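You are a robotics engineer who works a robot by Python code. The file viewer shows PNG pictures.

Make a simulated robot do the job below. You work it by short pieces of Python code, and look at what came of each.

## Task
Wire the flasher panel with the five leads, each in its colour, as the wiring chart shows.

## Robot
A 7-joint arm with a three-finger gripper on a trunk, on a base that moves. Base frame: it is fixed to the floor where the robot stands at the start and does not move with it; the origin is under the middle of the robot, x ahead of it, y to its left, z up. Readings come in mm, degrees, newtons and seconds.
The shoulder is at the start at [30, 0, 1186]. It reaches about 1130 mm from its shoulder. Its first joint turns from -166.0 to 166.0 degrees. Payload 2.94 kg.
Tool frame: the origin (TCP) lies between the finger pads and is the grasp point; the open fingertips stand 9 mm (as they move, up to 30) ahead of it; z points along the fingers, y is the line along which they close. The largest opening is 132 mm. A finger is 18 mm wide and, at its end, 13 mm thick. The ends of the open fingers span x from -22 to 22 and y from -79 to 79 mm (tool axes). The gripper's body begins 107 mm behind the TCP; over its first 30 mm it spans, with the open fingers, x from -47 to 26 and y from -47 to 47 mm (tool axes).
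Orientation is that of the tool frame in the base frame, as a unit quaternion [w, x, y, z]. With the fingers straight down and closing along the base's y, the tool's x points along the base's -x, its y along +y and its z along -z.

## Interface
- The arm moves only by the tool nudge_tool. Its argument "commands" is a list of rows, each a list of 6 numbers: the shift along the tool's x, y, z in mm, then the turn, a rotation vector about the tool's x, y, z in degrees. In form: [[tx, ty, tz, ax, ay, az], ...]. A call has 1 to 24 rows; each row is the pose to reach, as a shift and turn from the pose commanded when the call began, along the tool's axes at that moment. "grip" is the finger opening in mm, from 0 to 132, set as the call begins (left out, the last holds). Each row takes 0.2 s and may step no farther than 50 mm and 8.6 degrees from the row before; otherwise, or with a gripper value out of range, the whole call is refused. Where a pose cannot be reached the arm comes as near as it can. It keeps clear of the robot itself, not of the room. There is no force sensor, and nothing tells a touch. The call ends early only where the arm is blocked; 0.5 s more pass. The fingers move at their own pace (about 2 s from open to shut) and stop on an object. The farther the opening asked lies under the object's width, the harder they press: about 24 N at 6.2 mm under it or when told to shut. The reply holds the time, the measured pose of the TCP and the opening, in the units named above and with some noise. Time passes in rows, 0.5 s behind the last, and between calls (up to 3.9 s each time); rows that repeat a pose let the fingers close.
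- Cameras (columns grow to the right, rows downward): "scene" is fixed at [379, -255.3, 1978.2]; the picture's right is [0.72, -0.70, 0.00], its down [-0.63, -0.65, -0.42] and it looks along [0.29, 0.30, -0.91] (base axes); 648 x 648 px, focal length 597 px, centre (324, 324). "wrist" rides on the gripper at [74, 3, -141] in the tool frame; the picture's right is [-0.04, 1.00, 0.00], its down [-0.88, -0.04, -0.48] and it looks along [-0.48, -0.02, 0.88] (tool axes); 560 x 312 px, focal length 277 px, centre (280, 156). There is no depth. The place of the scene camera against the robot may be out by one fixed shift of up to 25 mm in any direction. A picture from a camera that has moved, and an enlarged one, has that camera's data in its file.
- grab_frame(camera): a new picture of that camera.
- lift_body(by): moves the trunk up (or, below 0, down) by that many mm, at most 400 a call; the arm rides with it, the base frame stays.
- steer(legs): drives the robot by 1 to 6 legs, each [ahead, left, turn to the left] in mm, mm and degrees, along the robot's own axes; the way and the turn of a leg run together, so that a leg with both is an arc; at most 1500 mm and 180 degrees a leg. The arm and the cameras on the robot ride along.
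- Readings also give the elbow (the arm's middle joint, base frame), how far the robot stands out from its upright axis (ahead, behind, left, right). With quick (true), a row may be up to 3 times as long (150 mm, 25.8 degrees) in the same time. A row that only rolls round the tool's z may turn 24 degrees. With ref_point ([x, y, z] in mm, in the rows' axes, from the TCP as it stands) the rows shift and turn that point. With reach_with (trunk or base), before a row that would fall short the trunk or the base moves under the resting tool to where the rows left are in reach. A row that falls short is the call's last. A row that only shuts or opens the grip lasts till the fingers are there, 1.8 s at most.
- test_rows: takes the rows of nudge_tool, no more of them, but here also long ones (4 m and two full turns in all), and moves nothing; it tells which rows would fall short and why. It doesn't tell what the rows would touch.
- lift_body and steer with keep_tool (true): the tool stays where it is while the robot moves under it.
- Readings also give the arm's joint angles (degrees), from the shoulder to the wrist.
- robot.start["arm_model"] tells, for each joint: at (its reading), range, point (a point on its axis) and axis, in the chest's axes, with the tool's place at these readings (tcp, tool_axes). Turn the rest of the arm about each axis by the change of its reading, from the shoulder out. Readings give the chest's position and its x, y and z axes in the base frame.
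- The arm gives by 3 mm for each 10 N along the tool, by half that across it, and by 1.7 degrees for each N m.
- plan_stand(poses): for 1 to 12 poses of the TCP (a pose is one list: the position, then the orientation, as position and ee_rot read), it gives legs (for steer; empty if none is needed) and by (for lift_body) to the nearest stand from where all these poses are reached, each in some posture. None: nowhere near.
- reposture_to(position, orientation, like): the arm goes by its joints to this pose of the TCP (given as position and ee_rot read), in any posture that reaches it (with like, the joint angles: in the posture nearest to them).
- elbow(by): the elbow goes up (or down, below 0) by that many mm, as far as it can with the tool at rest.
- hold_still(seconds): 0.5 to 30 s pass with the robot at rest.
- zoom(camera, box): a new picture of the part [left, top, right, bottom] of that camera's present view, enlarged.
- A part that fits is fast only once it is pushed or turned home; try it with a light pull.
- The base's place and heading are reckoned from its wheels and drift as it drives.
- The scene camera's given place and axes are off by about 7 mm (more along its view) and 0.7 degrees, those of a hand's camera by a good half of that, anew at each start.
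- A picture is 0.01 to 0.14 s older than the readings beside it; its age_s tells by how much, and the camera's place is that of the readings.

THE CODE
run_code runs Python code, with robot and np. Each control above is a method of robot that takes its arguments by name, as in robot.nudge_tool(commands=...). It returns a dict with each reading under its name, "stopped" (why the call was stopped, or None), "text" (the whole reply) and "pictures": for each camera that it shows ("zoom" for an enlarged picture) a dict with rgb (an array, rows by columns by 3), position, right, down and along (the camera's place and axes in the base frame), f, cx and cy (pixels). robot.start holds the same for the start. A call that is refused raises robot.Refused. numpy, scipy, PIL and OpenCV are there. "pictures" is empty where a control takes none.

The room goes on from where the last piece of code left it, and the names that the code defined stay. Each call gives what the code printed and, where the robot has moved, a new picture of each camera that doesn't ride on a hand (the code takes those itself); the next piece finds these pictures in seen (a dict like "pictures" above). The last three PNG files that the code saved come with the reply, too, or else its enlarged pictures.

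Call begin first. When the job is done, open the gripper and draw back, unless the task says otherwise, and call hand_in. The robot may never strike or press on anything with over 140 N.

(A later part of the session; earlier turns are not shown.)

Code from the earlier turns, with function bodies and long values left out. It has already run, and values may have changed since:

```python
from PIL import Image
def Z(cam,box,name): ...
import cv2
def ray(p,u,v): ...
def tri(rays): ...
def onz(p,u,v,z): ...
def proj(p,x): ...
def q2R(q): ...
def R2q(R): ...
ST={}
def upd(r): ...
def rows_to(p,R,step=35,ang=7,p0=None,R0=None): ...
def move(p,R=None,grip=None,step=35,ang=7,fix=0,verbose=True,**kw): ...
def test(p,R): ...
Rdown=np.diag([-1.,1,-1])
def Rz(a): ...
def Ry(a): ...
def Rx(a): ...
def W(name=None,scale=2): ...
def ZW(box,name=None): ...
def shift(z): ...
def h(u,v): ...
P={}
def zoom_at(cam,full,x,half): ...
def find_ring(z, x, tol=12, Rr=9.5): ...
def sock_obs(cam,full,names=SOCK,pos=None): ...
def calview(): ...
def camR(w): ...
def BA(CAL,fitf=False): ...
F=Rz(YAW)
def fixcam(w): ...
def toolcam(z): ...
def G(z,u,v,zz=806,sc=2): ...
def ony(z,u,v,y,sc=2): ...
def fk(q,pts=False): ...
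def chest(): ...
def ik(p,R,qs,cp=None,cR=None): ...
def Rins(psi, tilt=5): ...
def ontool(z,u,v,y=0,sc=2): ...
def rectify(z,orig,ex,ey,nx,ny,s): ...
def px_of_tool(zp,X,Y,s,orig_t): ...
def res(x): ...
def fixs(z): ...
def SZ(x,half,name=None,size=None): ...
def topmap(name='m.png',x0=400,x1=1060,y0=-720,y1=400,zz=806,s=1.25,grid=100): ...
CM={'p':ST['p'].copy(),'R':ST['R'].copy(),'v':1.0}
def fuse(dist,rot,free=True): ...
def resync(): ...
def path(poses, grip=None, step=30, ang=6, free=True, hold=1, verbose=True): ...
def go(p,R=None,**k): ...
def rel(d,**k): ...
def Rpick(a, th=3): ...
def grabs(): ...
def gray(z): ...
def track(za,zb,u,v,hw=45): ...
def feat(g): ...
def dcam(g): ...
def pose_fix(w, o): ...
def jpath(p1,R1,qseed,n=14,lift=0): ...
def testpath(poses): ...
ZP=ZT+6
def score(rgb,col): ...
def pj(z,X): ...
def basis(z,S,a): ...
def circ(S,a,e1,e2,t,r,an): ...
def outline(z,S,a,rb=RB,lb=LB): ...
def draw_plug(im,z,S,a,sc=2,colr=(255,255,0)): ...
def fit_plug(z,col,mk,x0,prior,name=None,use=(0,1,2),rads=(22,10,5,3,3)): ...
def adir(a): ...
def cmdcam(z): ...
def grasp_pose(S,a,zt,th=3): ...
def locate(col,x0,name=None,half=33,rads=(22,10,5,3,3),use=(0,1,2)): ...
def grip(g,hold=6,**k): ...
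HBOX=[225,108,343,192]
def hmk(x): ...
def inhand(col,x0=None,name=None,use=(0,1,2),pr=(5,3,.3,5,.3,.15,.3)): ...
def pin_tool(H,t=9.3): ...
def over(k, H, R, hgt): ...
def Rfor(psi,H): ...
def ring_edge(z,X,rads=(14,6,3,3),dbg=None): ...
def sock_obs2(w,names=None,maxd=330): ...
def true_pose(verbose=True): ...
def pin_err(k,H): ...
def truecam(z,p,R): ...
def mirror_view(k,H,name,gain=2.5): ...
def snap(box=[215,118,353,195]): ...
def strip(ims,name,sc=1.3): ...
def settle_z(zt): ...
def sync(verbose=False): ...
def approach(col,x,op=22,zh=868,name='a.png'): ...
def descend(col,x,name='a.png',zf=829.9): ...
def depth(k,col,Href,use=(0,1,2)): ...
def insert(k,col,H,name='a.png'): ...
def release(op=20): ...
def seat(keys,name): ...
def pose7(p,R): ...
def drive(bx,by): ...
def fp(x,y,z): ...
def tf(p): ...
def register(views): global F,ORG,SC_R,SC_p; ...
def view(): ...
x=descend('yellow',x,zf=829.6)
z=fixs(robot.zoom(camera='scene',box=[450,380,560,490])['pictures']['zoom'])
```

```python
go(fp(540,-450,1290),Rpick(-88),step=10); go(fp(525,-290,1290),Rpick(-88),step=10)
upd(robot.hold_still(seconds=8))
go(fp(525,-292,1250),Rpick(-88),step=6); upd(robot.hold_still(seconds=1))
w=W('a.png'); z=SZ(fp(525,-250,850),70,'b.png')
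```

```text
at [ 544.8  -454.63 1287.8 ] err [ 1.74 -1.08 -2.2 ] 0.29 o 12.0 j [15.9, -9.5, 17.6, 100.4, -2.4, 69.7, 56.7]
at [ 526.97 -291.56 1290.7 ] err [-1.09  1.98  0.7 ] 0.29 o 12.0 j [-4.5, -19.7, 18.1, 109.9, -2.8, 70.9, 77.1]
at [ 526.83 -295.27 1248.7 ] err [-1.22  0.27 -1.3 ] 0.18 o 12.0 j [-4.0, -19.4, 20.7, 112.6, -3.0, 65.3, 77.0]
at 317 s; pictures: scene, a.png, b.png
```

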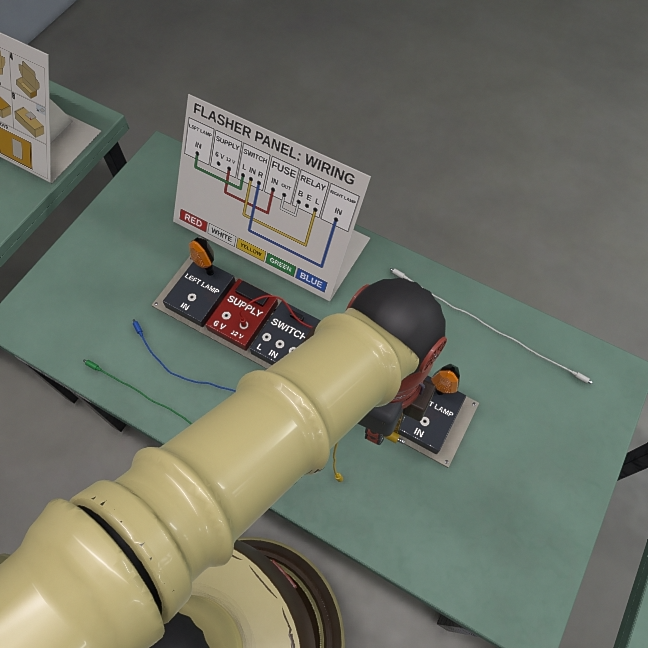

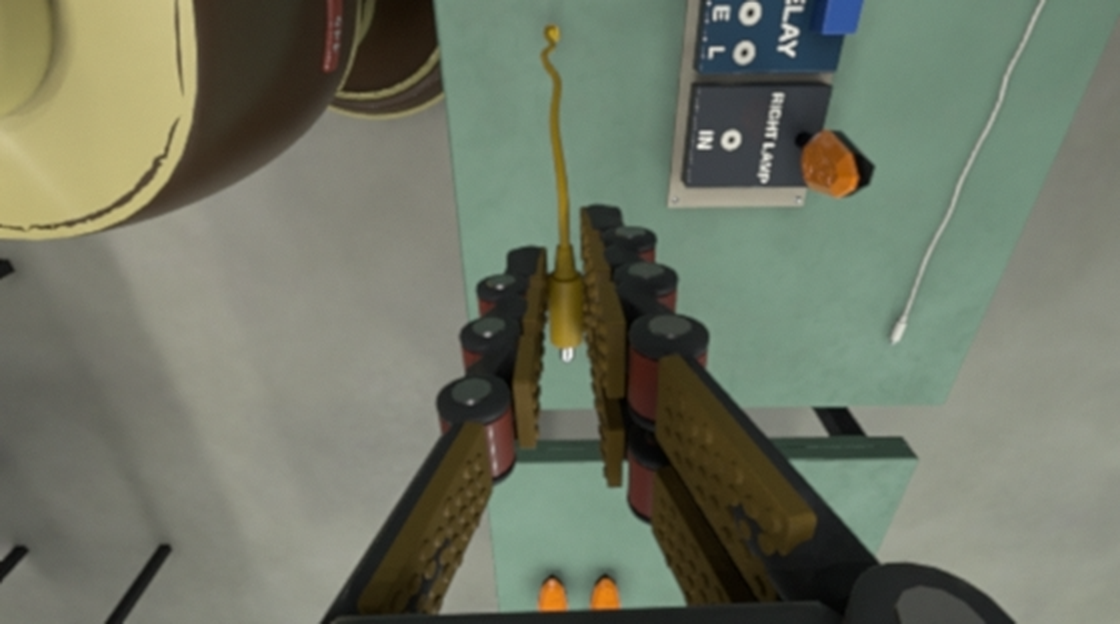

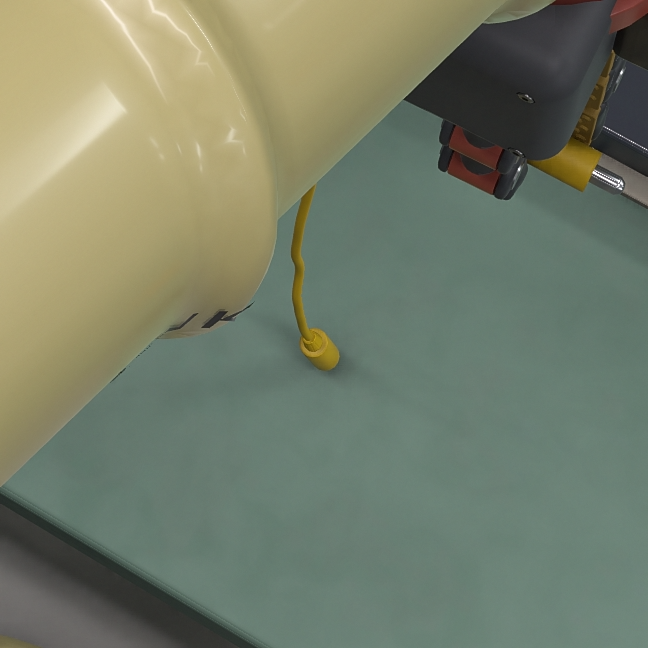

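```python
path([(fp(535,-365,1232),Rpick(-88)),(fp(555,-460,1140),Rpick(-85)),(fp(590,-560,1020),Rpick(-78)),(fp(630,-630,910),Rpick(-70)),(fp(650,-655,850),Rpick(-65))],step=14)
go(fp(652,-657,831.5),Rpick(-65),step=6); grip(26); rel([0,0,100],step=15)
path([(fp(640,-500,1050),Rpick(-30)),(fp(660,-200,1060),Rpick(30)),(fp(860,-180,1050),Rpick(85))],grip=22)
topmap('m.png',x0=400,x1=1060,y0=-720,y1=100,s=1.3)
```

```text
at [ 651.78 -658.23  848.8 ] err [-1.28  0.31 -1.2 ] 0.24 o 12.0 j [26.4, 38.9, 30.9, 73.2, -1.7, 34.1, 23.7]
at [ 656.54 -659.4   831.2 ] err [ 1.48  1.15 -0.3 ] 0.07 o 12.0 j [26.2, 40.9, 31.1, 71.9, -2.0, 32.9, 24.2]
at [ 656.68 -659.65  831.3 ] err [ 1.02  0.44 -0.08] 0.05 o 25.8 j [26.2, 41.0, 31.0, 71.8, -1.9, 33.0, 24.1]
at [ 655.61 -659.75  930.5 ] err [-0.05  0.33 -0.88] 0.17 o 25.8 j [26.4, 32.5, 28.6, 75.5, -1.6, 40.3, 23.6]
at [ 863.5  -185.32 1052.8 ] err [ 0.44 -1.77  2.8 ] 0.23 o 21.7 j [-16.8, 30.6, 21.9, 69.6, 3.5, 57.5, -86.4]
at 341 s; pictures: scene, m.png
```

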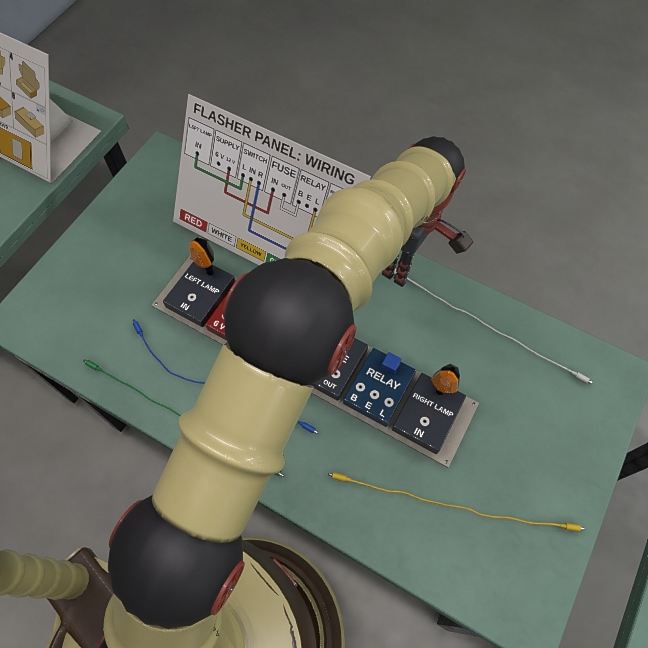

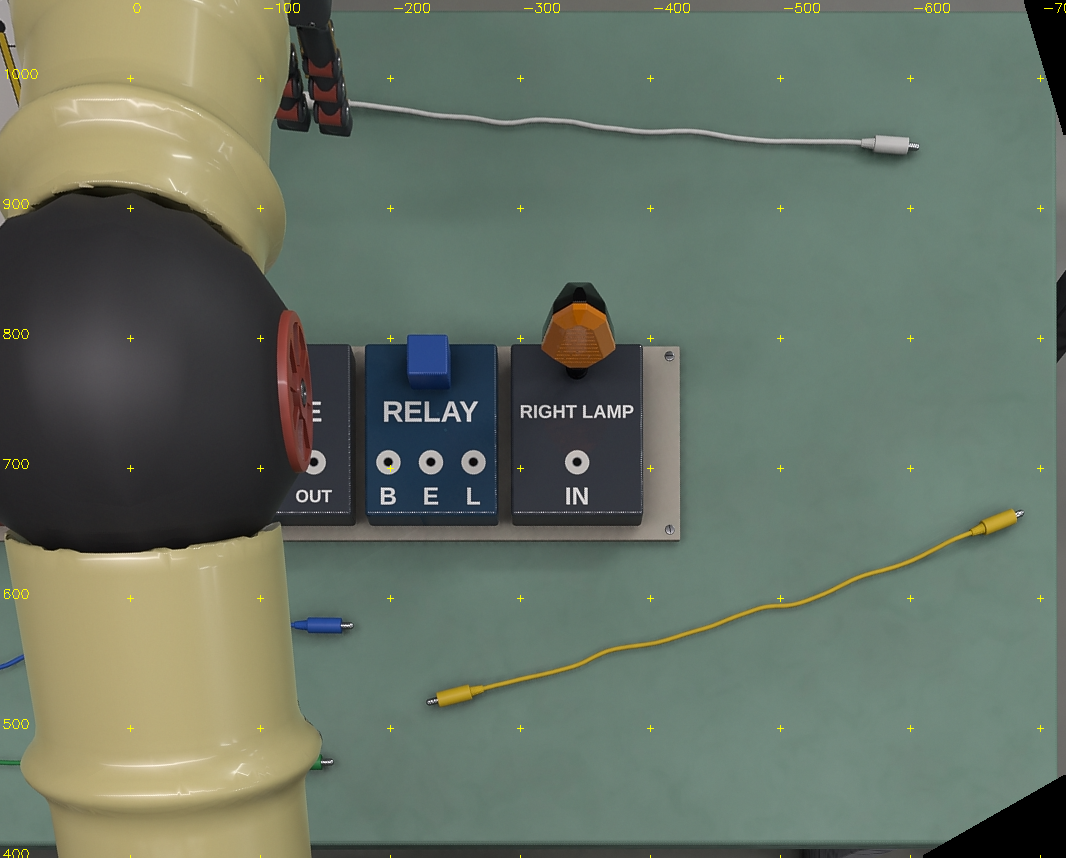

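```python
print(test(*grasp_pose(fp(984,-133,ZP),85,830)))
go(fp(950,-170,930),Rpick(85),step=20)
x=approach('white',[984,-133,85]); w=W('b.png')
```

```text
every row is in reach
at [ 951.63 -174.98  932.2 ] err [-1.43 -1.44  2.2 ] 0.27 o 21.7 j [-17.4, 53.0, 17.5, 50.9, 3.6, 58.1, -85.8]
at [ 984.51 -163.14  867.1 ] err [-0.14  0.95 -0.9 ] 0.24 o 21.7 j [-18.1, 65.3, 13.7, 40.7, 3.7, 59.6, -85.0]
white [ 985.19 -132.78   85.6     5.98   25.72] 0.22 53 in tool [-24.26  -1.25  63.95] [-1.    0.01  0.05]
at 344 s; pictures: scene, a.png, b.png
```

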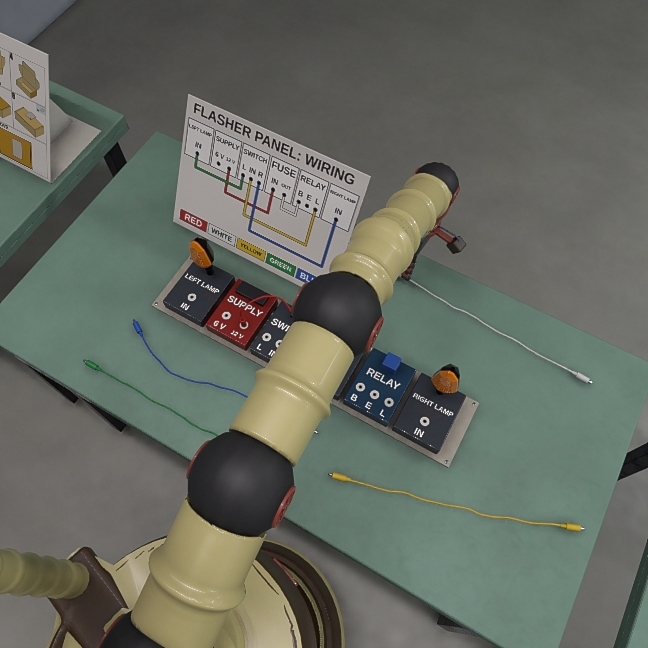

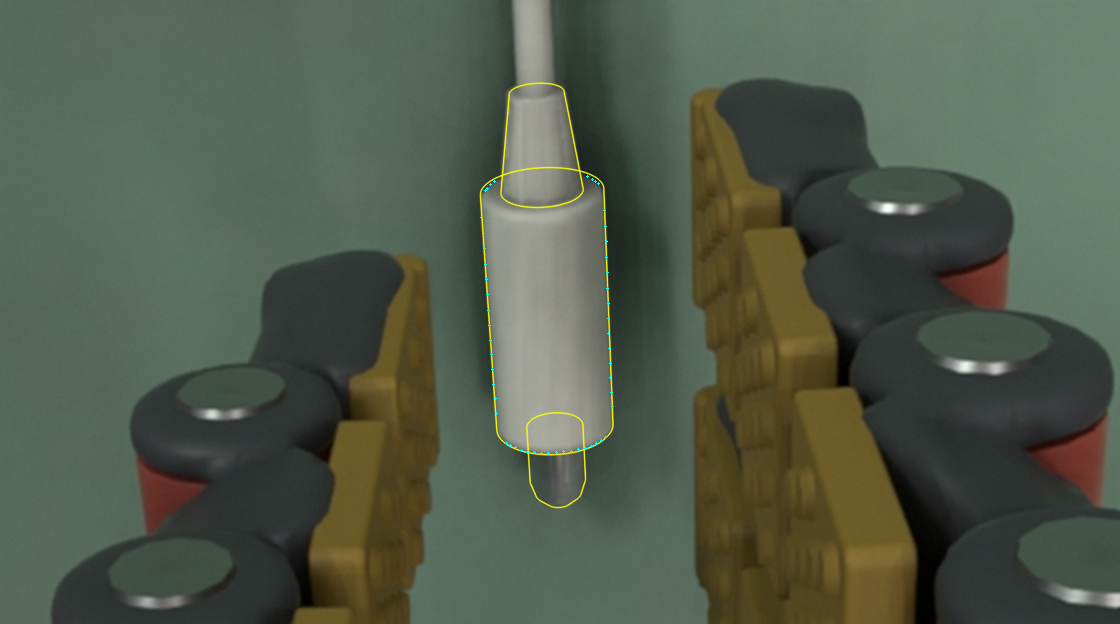

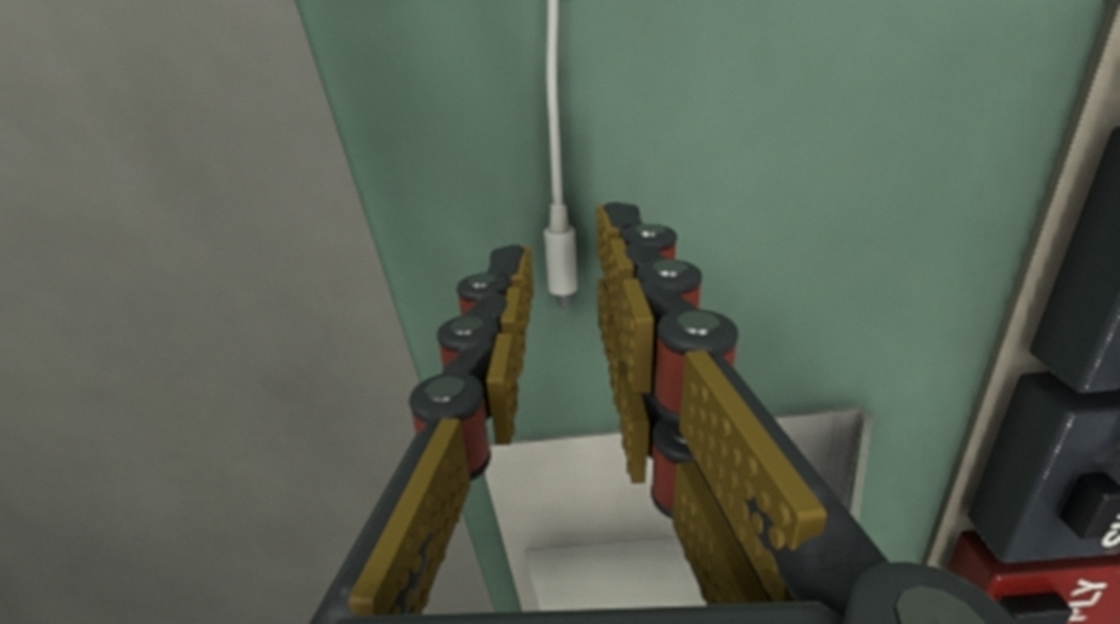

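```python
x=descend('white',x,zf=829.8); print(ST['p'][2])
for i in range(2):
    rel([0,0,-0.7],hold=3,free=False,verbose=False); x2=locate('white',x,rads=(8,4,3,3)); print(ST['p'][2],W()['position'][2])
```

```text
white [ 985.08 -132.56   85.38    6.     25.68] 0.23 51 in tool [-25.7    0.13  41.04] [-1.   -0.    0.05]
white [ 984.73 -131.85   85.38    5.97   25.67] 0.24 51 in tool [-26.72   0.46  30.55] [-1.   -0.    0.05]
sync None [ 985.55 -162.97  829.8 ]
white [ 984.16 -131.62   85.82    5.96   25.65] 0.23 52 in tool [-26.51   0.58  26.12] [-1.    0.01  0.05]
829.6
white [ 984.21 -132.02   85.82    5.94   25.61] 0.23 52 in tool [-26.16   0.5   25.4 ] [-1.    0.01  0.05]
829.6 966.4
white [ 984.2  -132.48   85.74    5.91   25.49] 0.24 52 in tool [-25.73   0.48  24.68] [-1.    0.01  0.05]
829.6 966.4
at 349 s; pictures: scene, a.png
```

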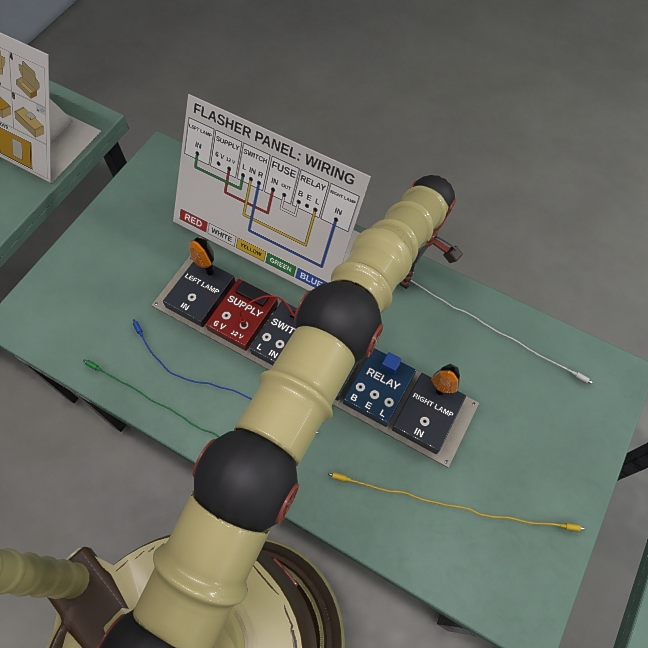

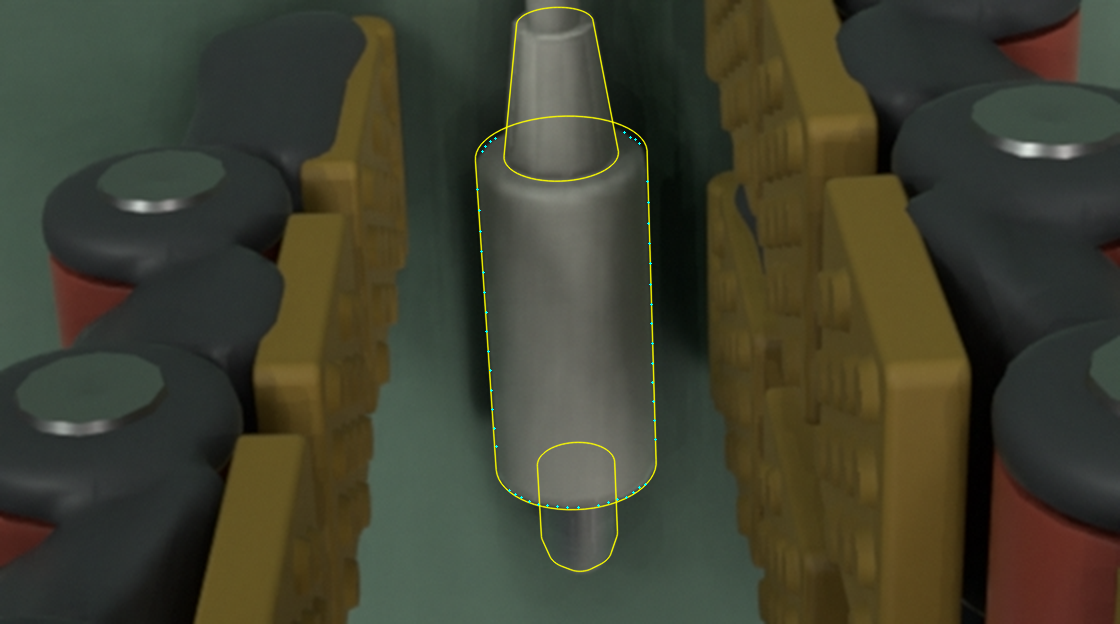

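```python
rel([0,0,1.3],hold=2,free=False,verbose=False)
grip(6); rel([0,0,15],step=8,free=False); H0=inhand('white',np.array([-26.5,0,25.9,0,3,5.9,25.7]),'a.png')
path([(fp(950,-170,920),Rpick(85)),(fp(820,-190,980),Rpick(100)),(fp(690,-190,1000),Rpick(110))],step=18)
for psi in (-10,-20,-25):
    R=Rins(psi,3); p=P['fOUT']+[0,0,26]-R[:,2]*26; q,e=ik(p,R,[-40,50,40,110,-130,90,0]); print(psi,q,e,tf(p-268*R[:,2]))
R=Rins(-15,3); p=P['fOUT']+[0,0,150]-R[:,2]*26
ps,qb=jpath(p,R,[-40,50,40,110,-130,90,0],lift=10); print(qb); print(testpath(ps+[(p-[0,0,125],R)]))
for p_,R_ in ps[::3]: print(tf(p_),F.T@R_[:,2],tf(p_-268*R_[:,2]))
w=W('b.png')
```

```text
at [ 986.65 -163.66  829.1 ] err [ 1.1  -0.69 -0.6 ] 0.22 o 12.1 j [-18.1, 69.3, 13.3, 38.2, 3.6, 58.4, -85.2]
at [ 987.28 -163.63  845.2 ] err [ 1.73 -0.67  0.5 ] 0.16 o 12.1 j [-18.1, 67.8, 13.3, 39.1, 3.5, 59.0, -85.1]
in hand [-25.92  -0.25  25.89  -0.15   2.93   5.82  25.97] 0.61 53
at [ 693.61 -193.99  998.8 ] err [ 0.55 -0.45 -1.2 ] 0.33 o 12.1 j [-15.9, 11.0, 34.2, 95.1, 4.6, 40.6, -113.4]
-10 [ -39.91   72.09   15.    123.64 -143.16  112.41   18.  ] 5.220777032699259e-13 [405.46 -94.97 876.21]
-20 [ -47.62   70.13   15.    120.19 -126.82  102.73   20.19] 2.616055175238265e-13 [418.7  -45.54 876.21]
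-25 [ -50.33   69.18   15.    117.94 -119.94   98.38   19.23] 4.251815471184512e-13 [428.5  -21.87 876.21]
[ -44.14   52.5    15.    135.27 -135.55  103.67   15.88]
every row is in reach
[ 688.9  -186.67 1000.46] [-0.17 -0.07 -0.98] [ 734.79 -166.81 1263.76]
[ 684.42 -175.72 1003.27] [-0.38 -0.55 -0.74] [ 786.8   -27.22 1201.49]
[ 679.95 -164.77 1002.67] [-0.13 -0.92 -0.36] [ 714.21   82.95 1099.02]
[ 675.48 -153.83  997.71] [ 0.42 -0.9  -0.08] [ 562.37   88.11 1020.07]
[ 671.   -142.88  989.34] [ 0.89 -0.46 -0.03] [433.46 -19.06 997.49]
at 358 s; pictures: scene, a.png, b.png
```

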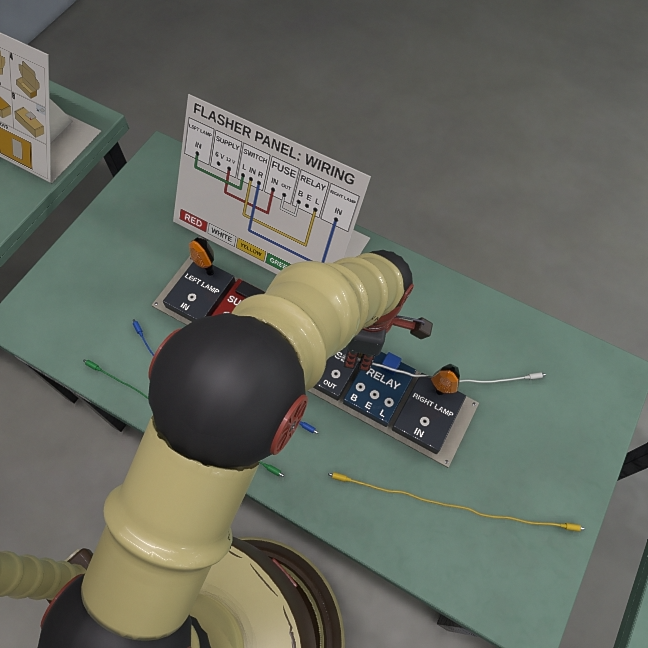

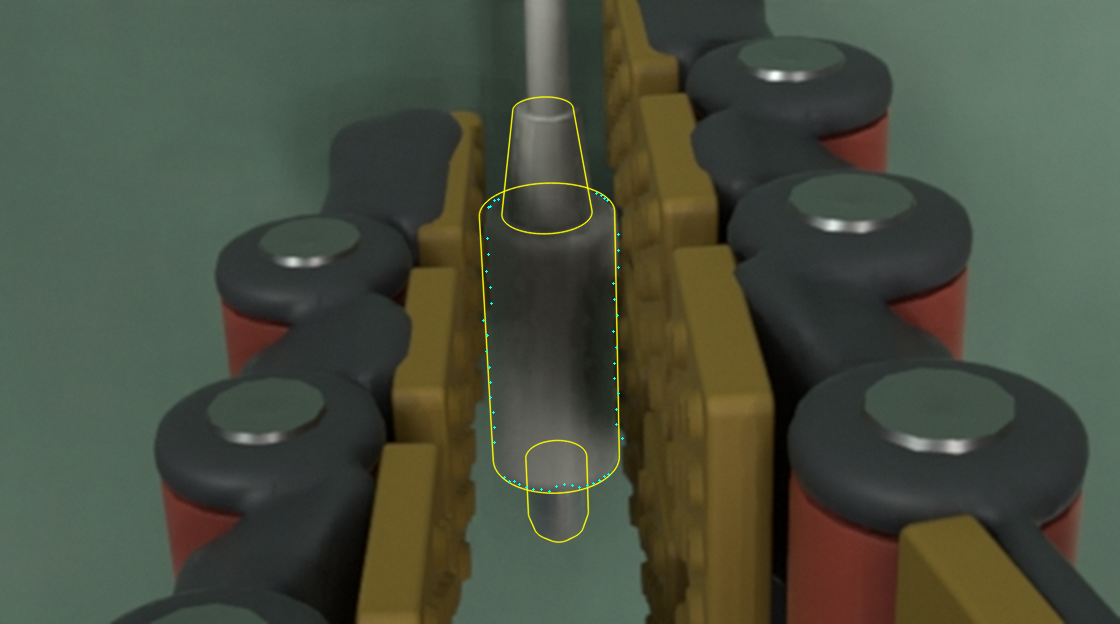

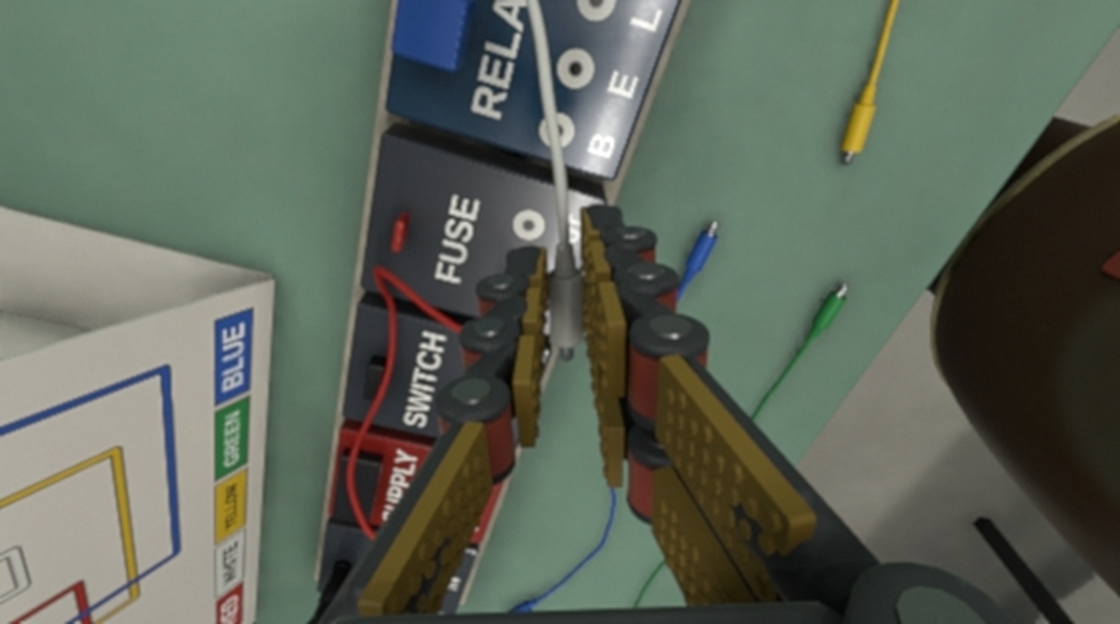

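```python
R=Rins(-20,3); p=P['fOUT']+[0,0,140]-R[:,2]*26
ps,qb=jpath(p,R,[-40,50,40,110,-130,90,0],lift=10); print(testpath(ps+[(p-[0,0,115],R)]))
path(ps,step=20,ang=4)
H=inhand('white',H0,'a.png'); w=W('b.png'); z=SZ(fp(760,-280,860),130,'c.png',900)
```

```text
every row is in reach
at [ 672.27 -140.67  975.2 ] err [-0.98 -0.06 -0.98] 0.07 o 12.1 j [-47.7, 22.9, 59.9, 105.4, -128.6, 92.3, 6.7]
in hand [-25.27  -1.46  25.89  -4.78   2.89   5.73  26.  ] 0.38 49
at 369 s; pictures: scene, a.png, b.png, c.png
```

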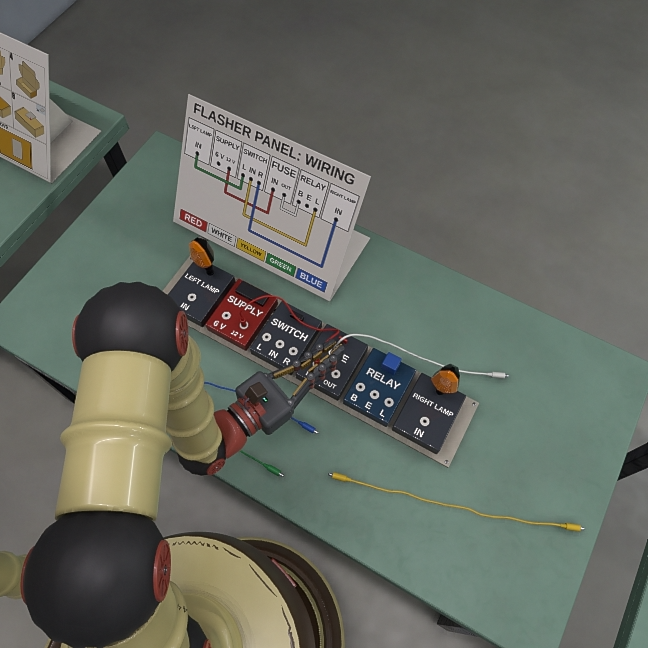

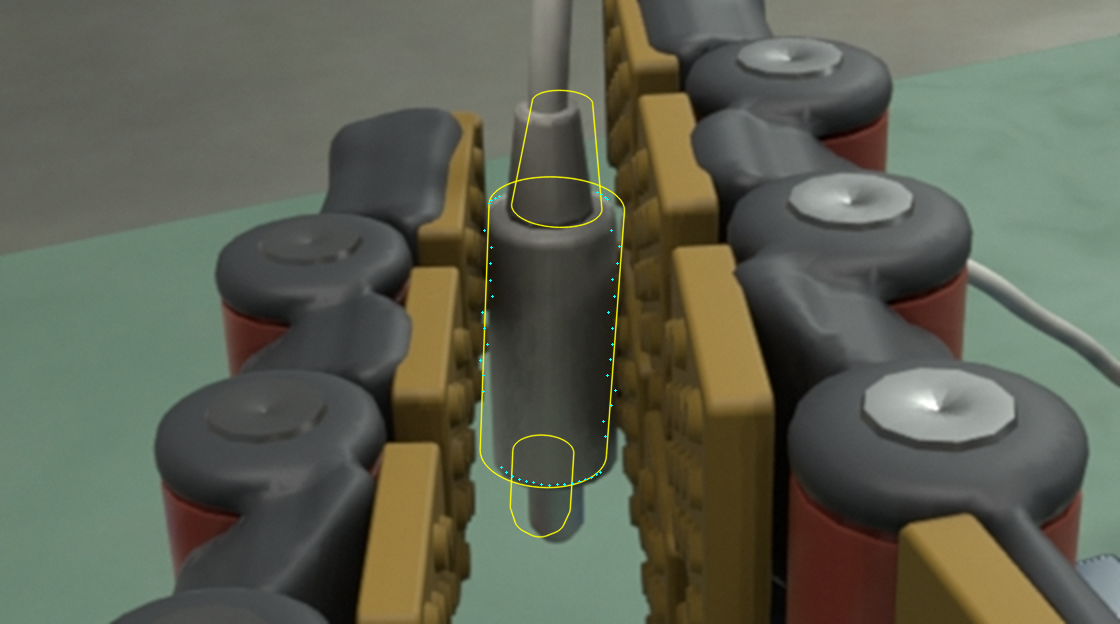

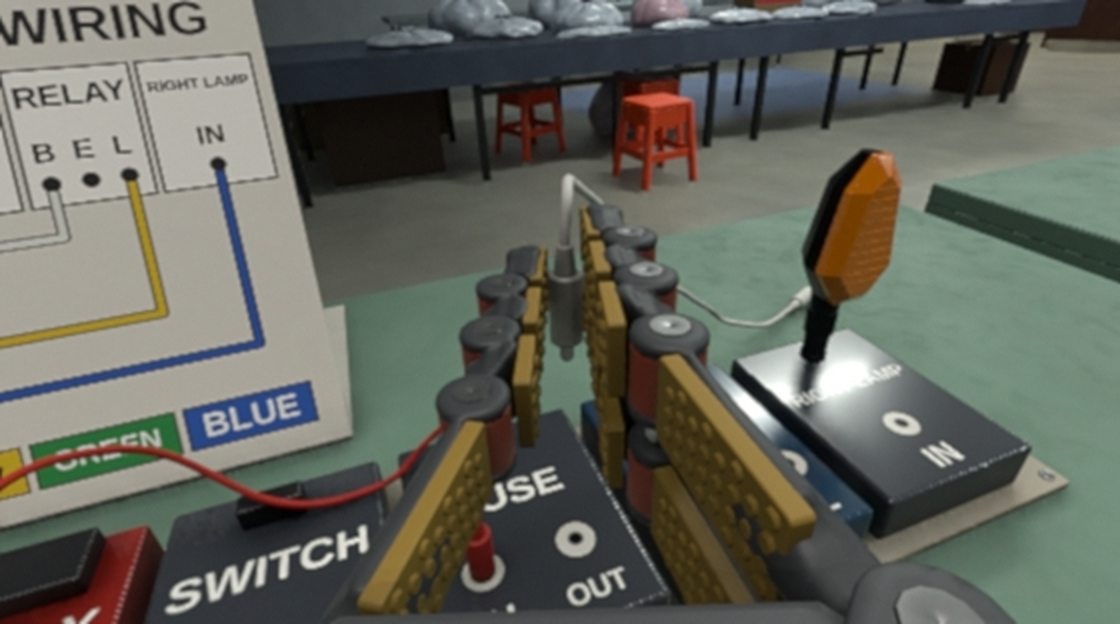

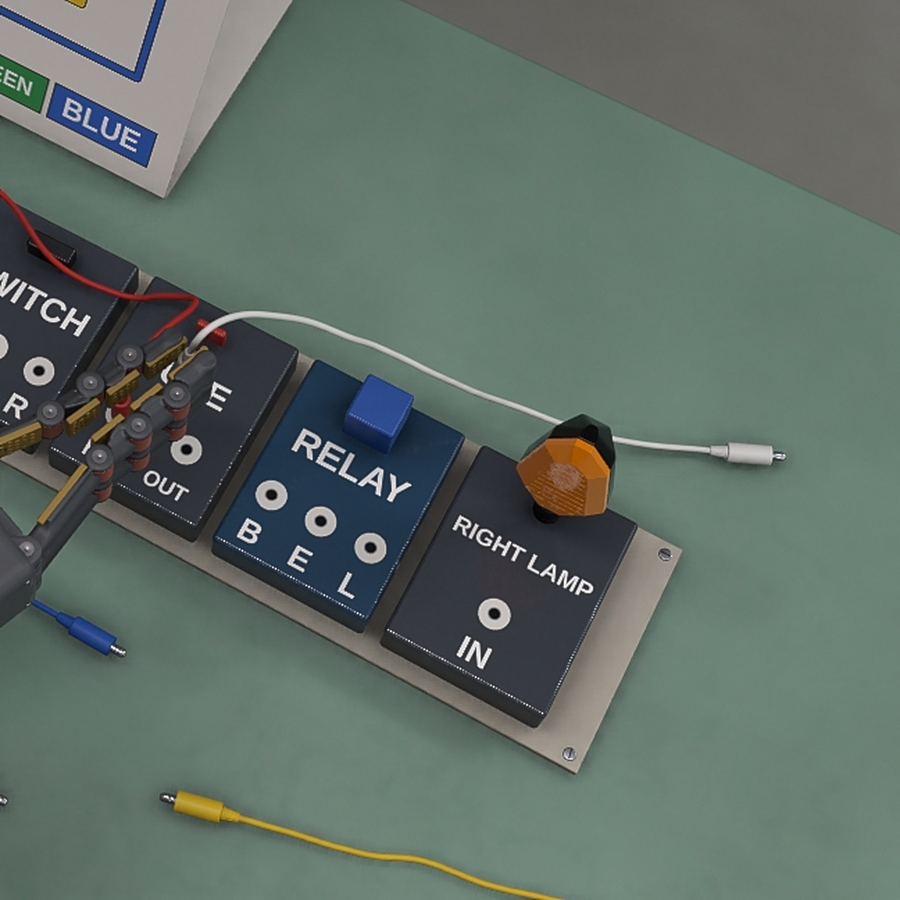

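```python
REF={}
def setref(): REF['g']=gray(ZW(HBOX))
def slip():
    g=gray(ZW(HBOX)); t=REF['g'][98:140,254:298]; m=cv2.matchTemplate(g[68:170,244:308],t,cv2.TM_CCOEFF_NORMED); _,mx,_,(x,y)=cv2.minMaxLoc(m)
    return -(y-30)*0.16,(x-10)*0.14,mx
def depth(k,col,Href):
    sx,sy,mx=slip(); Hn=Href.copy(); Hn[0]+=sx
    p,R,o=true_pose(False); S=p+R@hmk(Hn)[0]; e=F.T@(S-P[k]); lag=F.T@(p-CM['p'])
    print('shoulder-socket',e,'lag',lag,'slip',np.array([sx,sy,mx]),'o',ST['o'],len(o)); return e,lag,Hn
def hover(k,H,R,gain=2.0):
    go(over(k,H,R,6),R,step=8,hold=3)
    e=pin_err(k,H); rel([-e[0],-e[1],2.7-e[2]],free=False,hold=3,verbose=False); e=pin_err(k,H)
    mirror_view(k,H,'a.png',gain=gain); W('b.png'); setref()
H=np.array([-26.0,-0.4,25.9,-1.0,3,5.8,25.7]); R=Rfor(-20,H)
go(over('fOUT',H,R,45),R,step=12); w=W('c.png')
hover('fOUT',H,R)
```

```text
at [ 675.44 -141.59  918.4 ] err [ 0.79 -0.55  1.95] 0.34 o 12.1 j [-47.3, 31.8, 62.0, 97.5, -128.7, 94.0, 7.8]
at [ 676.17 -141.59  877.9 ] err [ 1.52 -0.55  0.45] 0.21 o 12.1 j [-47.4, 38.0, 62.9, 91.8, -128.5, 94.9, 9.0]
{'RL': 72, 'relL': 72, 'relE': 72, 'fOUT': 58, 'sR': 72, 'sIN': 72} cost 1.4 fix [-0.46  0.77 -0.2  -0.03 -0.   -0.1 ] true-cmd [-0.56  0.49 -0.23]
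pin - socket [-0.25  0.16  5.83] axis [ -0.26  -0.15 -57.3 ]
{'RL': 72, 'relL': 72, 'relE': 72, 'relB': 33, 'fOUT': 49, 'sR': 71, 'sIN': 70} cost 0.7 fix [ 0.01  0.87 -0.11 -0.01 -0.   -0.02] true-cmd [-0.33  0.94 -0.54]
pin - socket [0.21 0.43 2.38] axis [ -0.29  -0.16 -57.3 ]
{'RL': 72, 'relL': 72, 'relE': 72, 'relB': 33, 'fOUT': 49, 'sR': 71, 'sIN': 70} cost 0.7 fix [ 0.01  0.85 -0.11 -0.01 -0.   -0.02] true-cmd [-0.34  0.93 -0.54]
at 374 s; pictures: scene, c.png, a.png, b.png
```

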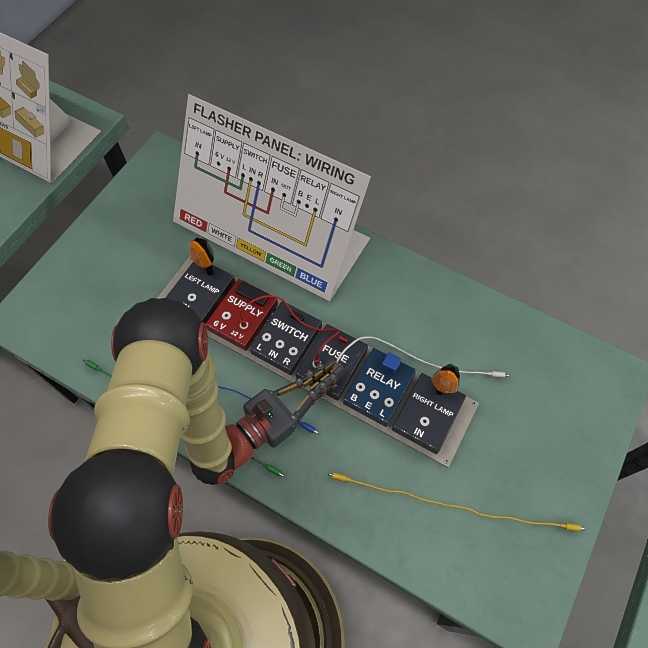

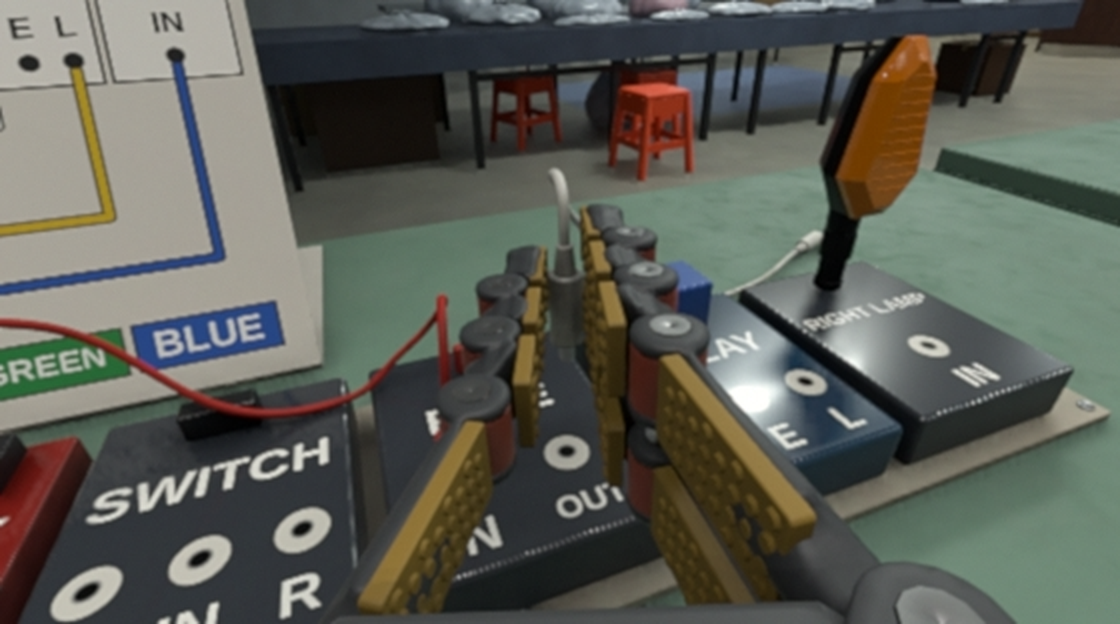

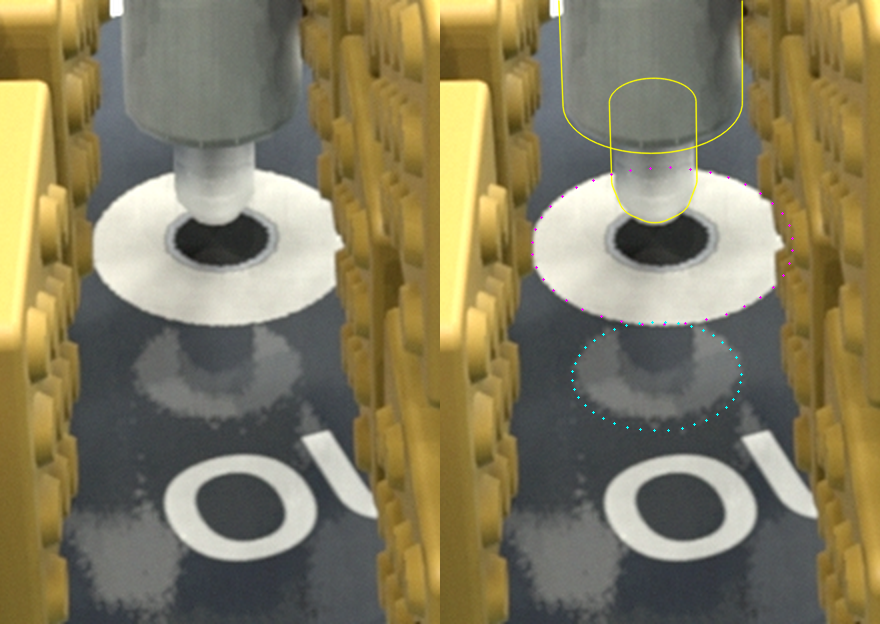

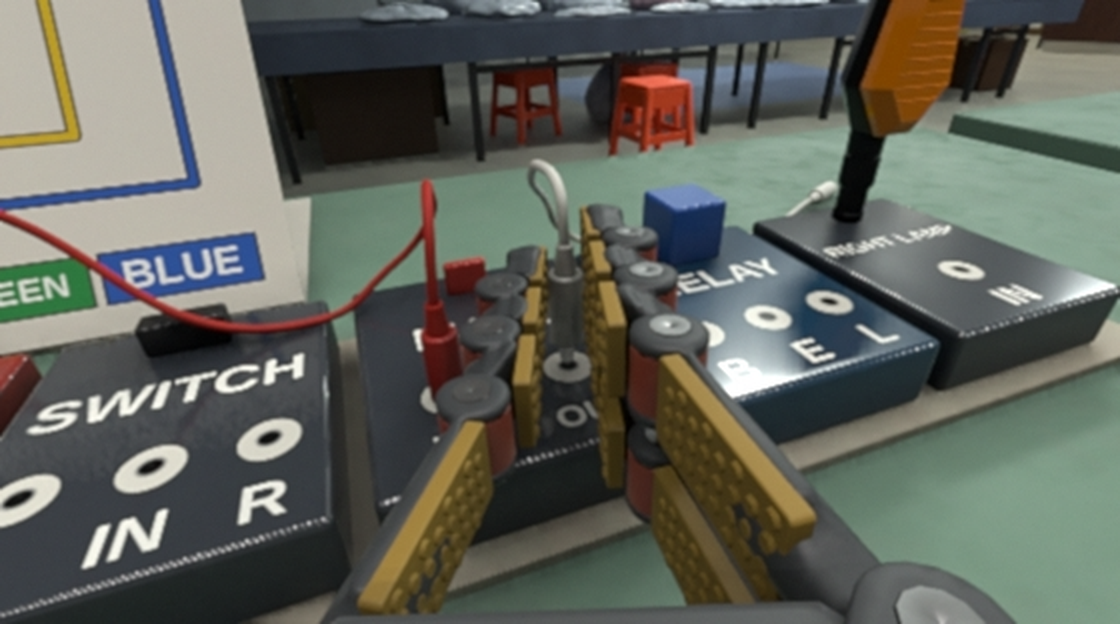

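```python
H[2]=26.2
ok=insert('fOUT','white',H); print(ok)
if ok:
    release(19); seat(['fOUT'],'b.png'); w=W('c.png')
```

```text
{'RL': 72, 'relL': 72, 'relE': 72, 'relB': 33, 'fOUT': 49, 'sR': 71, 'sIN': 70} cost 0.7 fix [ 0.01  0.86 -0.11 -0.01 -0.   -0.02] true-cmd [-0.33  0.93 -0.54]
pin - socket [0.49 0.33 2.36] axis [ -0.29  -0.16 -57.3 ]
{'RL': 72, 'relL': 72, 'relE': 72, 'relB': 33, 'fOUT': 45, 'sR': 72, 'sIN': 68} cost 2.2 fix [-0.7   0.48 -0.49 -0.11 -0.01 -0.08] true-cmd [-1.21  0.49 -0.71]
pin - socket [-0.71 -0.36  0.67] axis [ -0.19  -0.14 -57.3 ]
shoulder-socket [-0.33 -0.06  7.06] lag [-0.19  0.09  0.7 ] slip [-0.16  0.14  0.99] o 12.1 7
shoulder-socket [-0.4  -0.04  5.72] lag [-0.44  0.16  1.67] slip [-0.16  0.14  0.99] o 12.1 7
shoulder-socket [-0.36  0.03  4.55] lag [-0.43  0.34  2.95] slip [-0.16  0.14  0.99] o 12.1 6
shoulder-socket [-0.23  0.07  1.3 ] lag [-0.34  0.35  2.18] slip [-0.16  0.    0.97] o 12.1 6
shoulder-socket [-0.24  0.03  0.08] lag [-0.37  0.28  2.44] slip [-0.16  0.    0.96] o 12.1 7
shoulder-socket [-0.21  0.05 -0.26] lag [-0.39  0.34  3.56] slip [-0.16  0.    0.96] o 12.1 7
pull
shoulder-socket [-0.15 -0.02 -0.25] lag [ 0.06  0.06 -1.19] slip [-0.16  0.    0.96] o 12.1 7
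shoulder-socket [-0.21 -0.   -0.26] lag [-0.39  0.19  3.59] slip [-0.16  0.    0.96] o 12.1 7
shoulder-socket [-0.21 -0.03 -0.26] lag [-0.25  0.11  0.43] slip [-0.16  0.    0.96] o 12.1 7
True
at [ 675.86 -140.88  862.3 ] err [1.56 0.03 0.83] 0.29 o 19.0 j [-47.4, 40.8, 63.2, 89.3, -128.3, 95.7, 9.5]
at [ 624.05 -121.32  900.8 ] err [1.31 0.67 0.37] 0.29 o 19.0 j [-56.6, 33.9, 64.9, 96.9, -119.2, 95.0, 12.8]
{'RL': 72, 'relL': 72, 'relE': 72, 'fOUT': 55, 'sR': 69, 'sIN': 69, 'sL': 70} cost 1.6 fix [-1.11 -0.28 -0.9  -0.06  0.02 -0.05] true-cmd [-1.36 -0.39 -0.95]
at 387 s; pictures: scene, a.png, b.png, c.png
```

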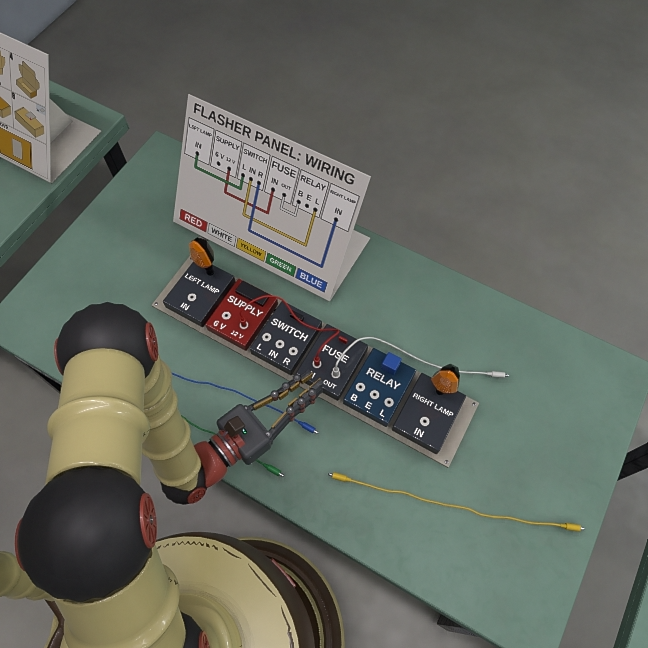

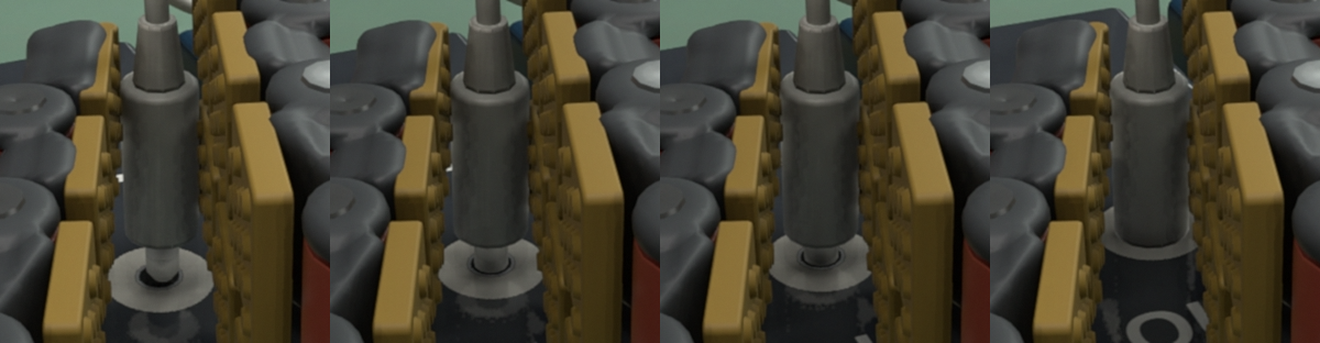

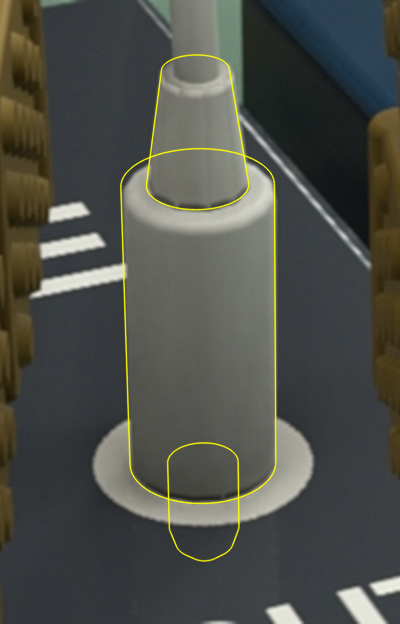

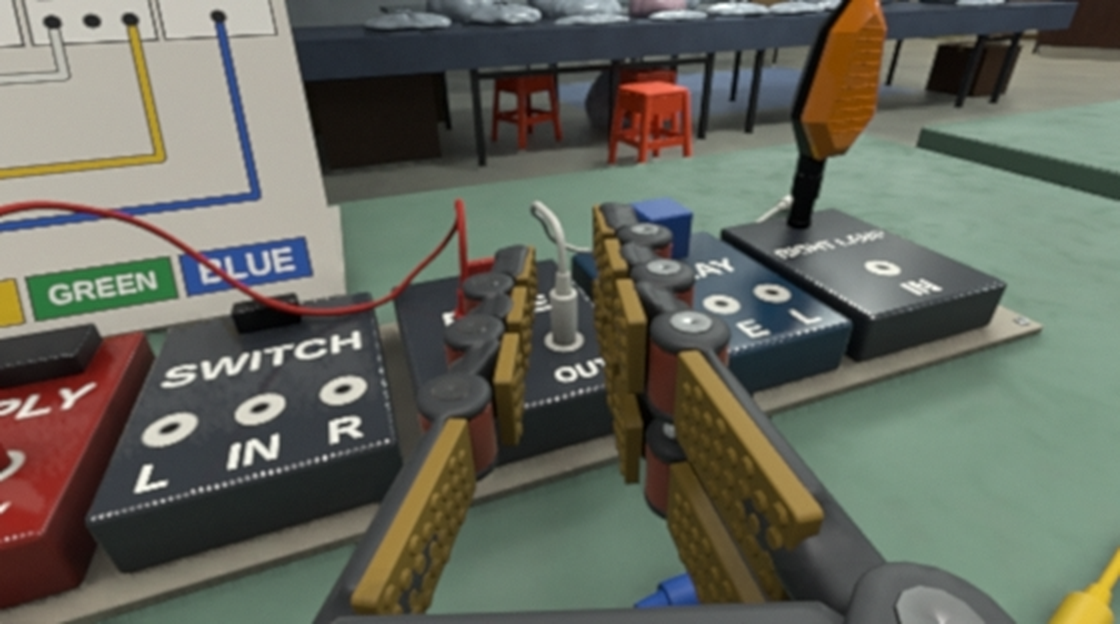

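```python
rel([0,0,110])
ps,qb=jpath(fp(650,-160,1050),Rpick(90),[-20,15,30,95,0,40,-90]); path(ps)
topmap('m.png',x0=700,x1=1000,y0=-560,y1=-200,s=2.5,grid=50)
```

```text
at [ 623.36 -121.54 1011.5 ] err [0.18 0.23 0.95] 0.15 o 19.0 j [-56.6, 16.9, 59.6, 112.8, -119.5, 91.8, 7.0]
at [ 653.12 -165.53 1050.7 ] err [ 0.06 -1.99  0.7 ] 0.24 o 19.0 j [-19.3, 3.5, 31.1, 103.0, 4.4, 42.2, -90.2]
at 396 s; pictures: scene, m.png
```

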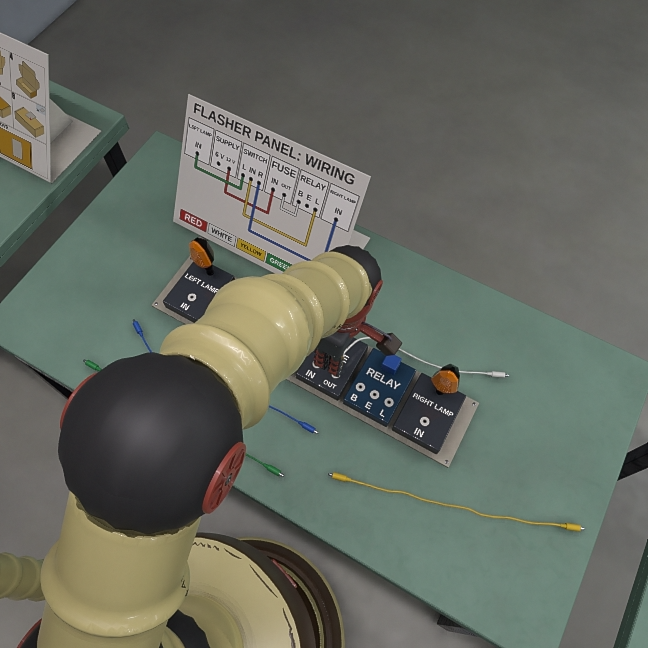

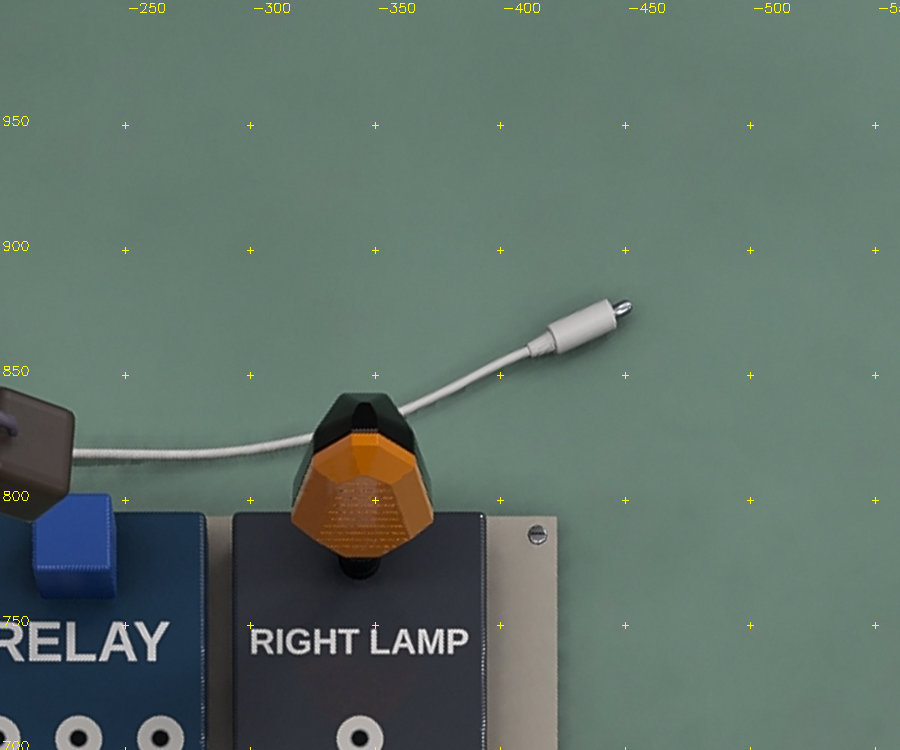

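```python
path([(fp(720,-300,1060),Rpick(10)),(fp(865,-420,1050),Rpick(-65))],grip=22)
go(fp(865,-420,930),Rpick(-65),step=20); w=W('c.png')
x=approach('white',[874,-444,-65]); w=W('b.png')
```

```text
at [ 867.81 -425.77 1049.6 ] err [-0.25 -2.22 -0.4 ] 0.33 o 22.0 j [0.5, 36.3, 18.4, 64.7, -2.4, 58.7, 49.7]
at [ 866.93 -424.47  931.4 ] err [-1.12 -0.93  1.4 ] 0.17 o 22.0 j [0.4, 42.6, 22.6, 64.1, -2.9, 48.1, 50.3]
at [ 866.27 -422.82  867.5 ] err [ 0.9  -0.34 -0.5 ] 0.17 o 22.0 j [0.3, 47.4, 24.1, 62.2, -3.1, 43.7, 50.7]
white [ 875.53 -444.95  -65.66    5.91   23.97] 0.24 47 in tool [-25.58   0.72  64.17] [-1.   -0.01  0.05]
at 405 s; pictures: scene, c.png, a.png, b.png
```

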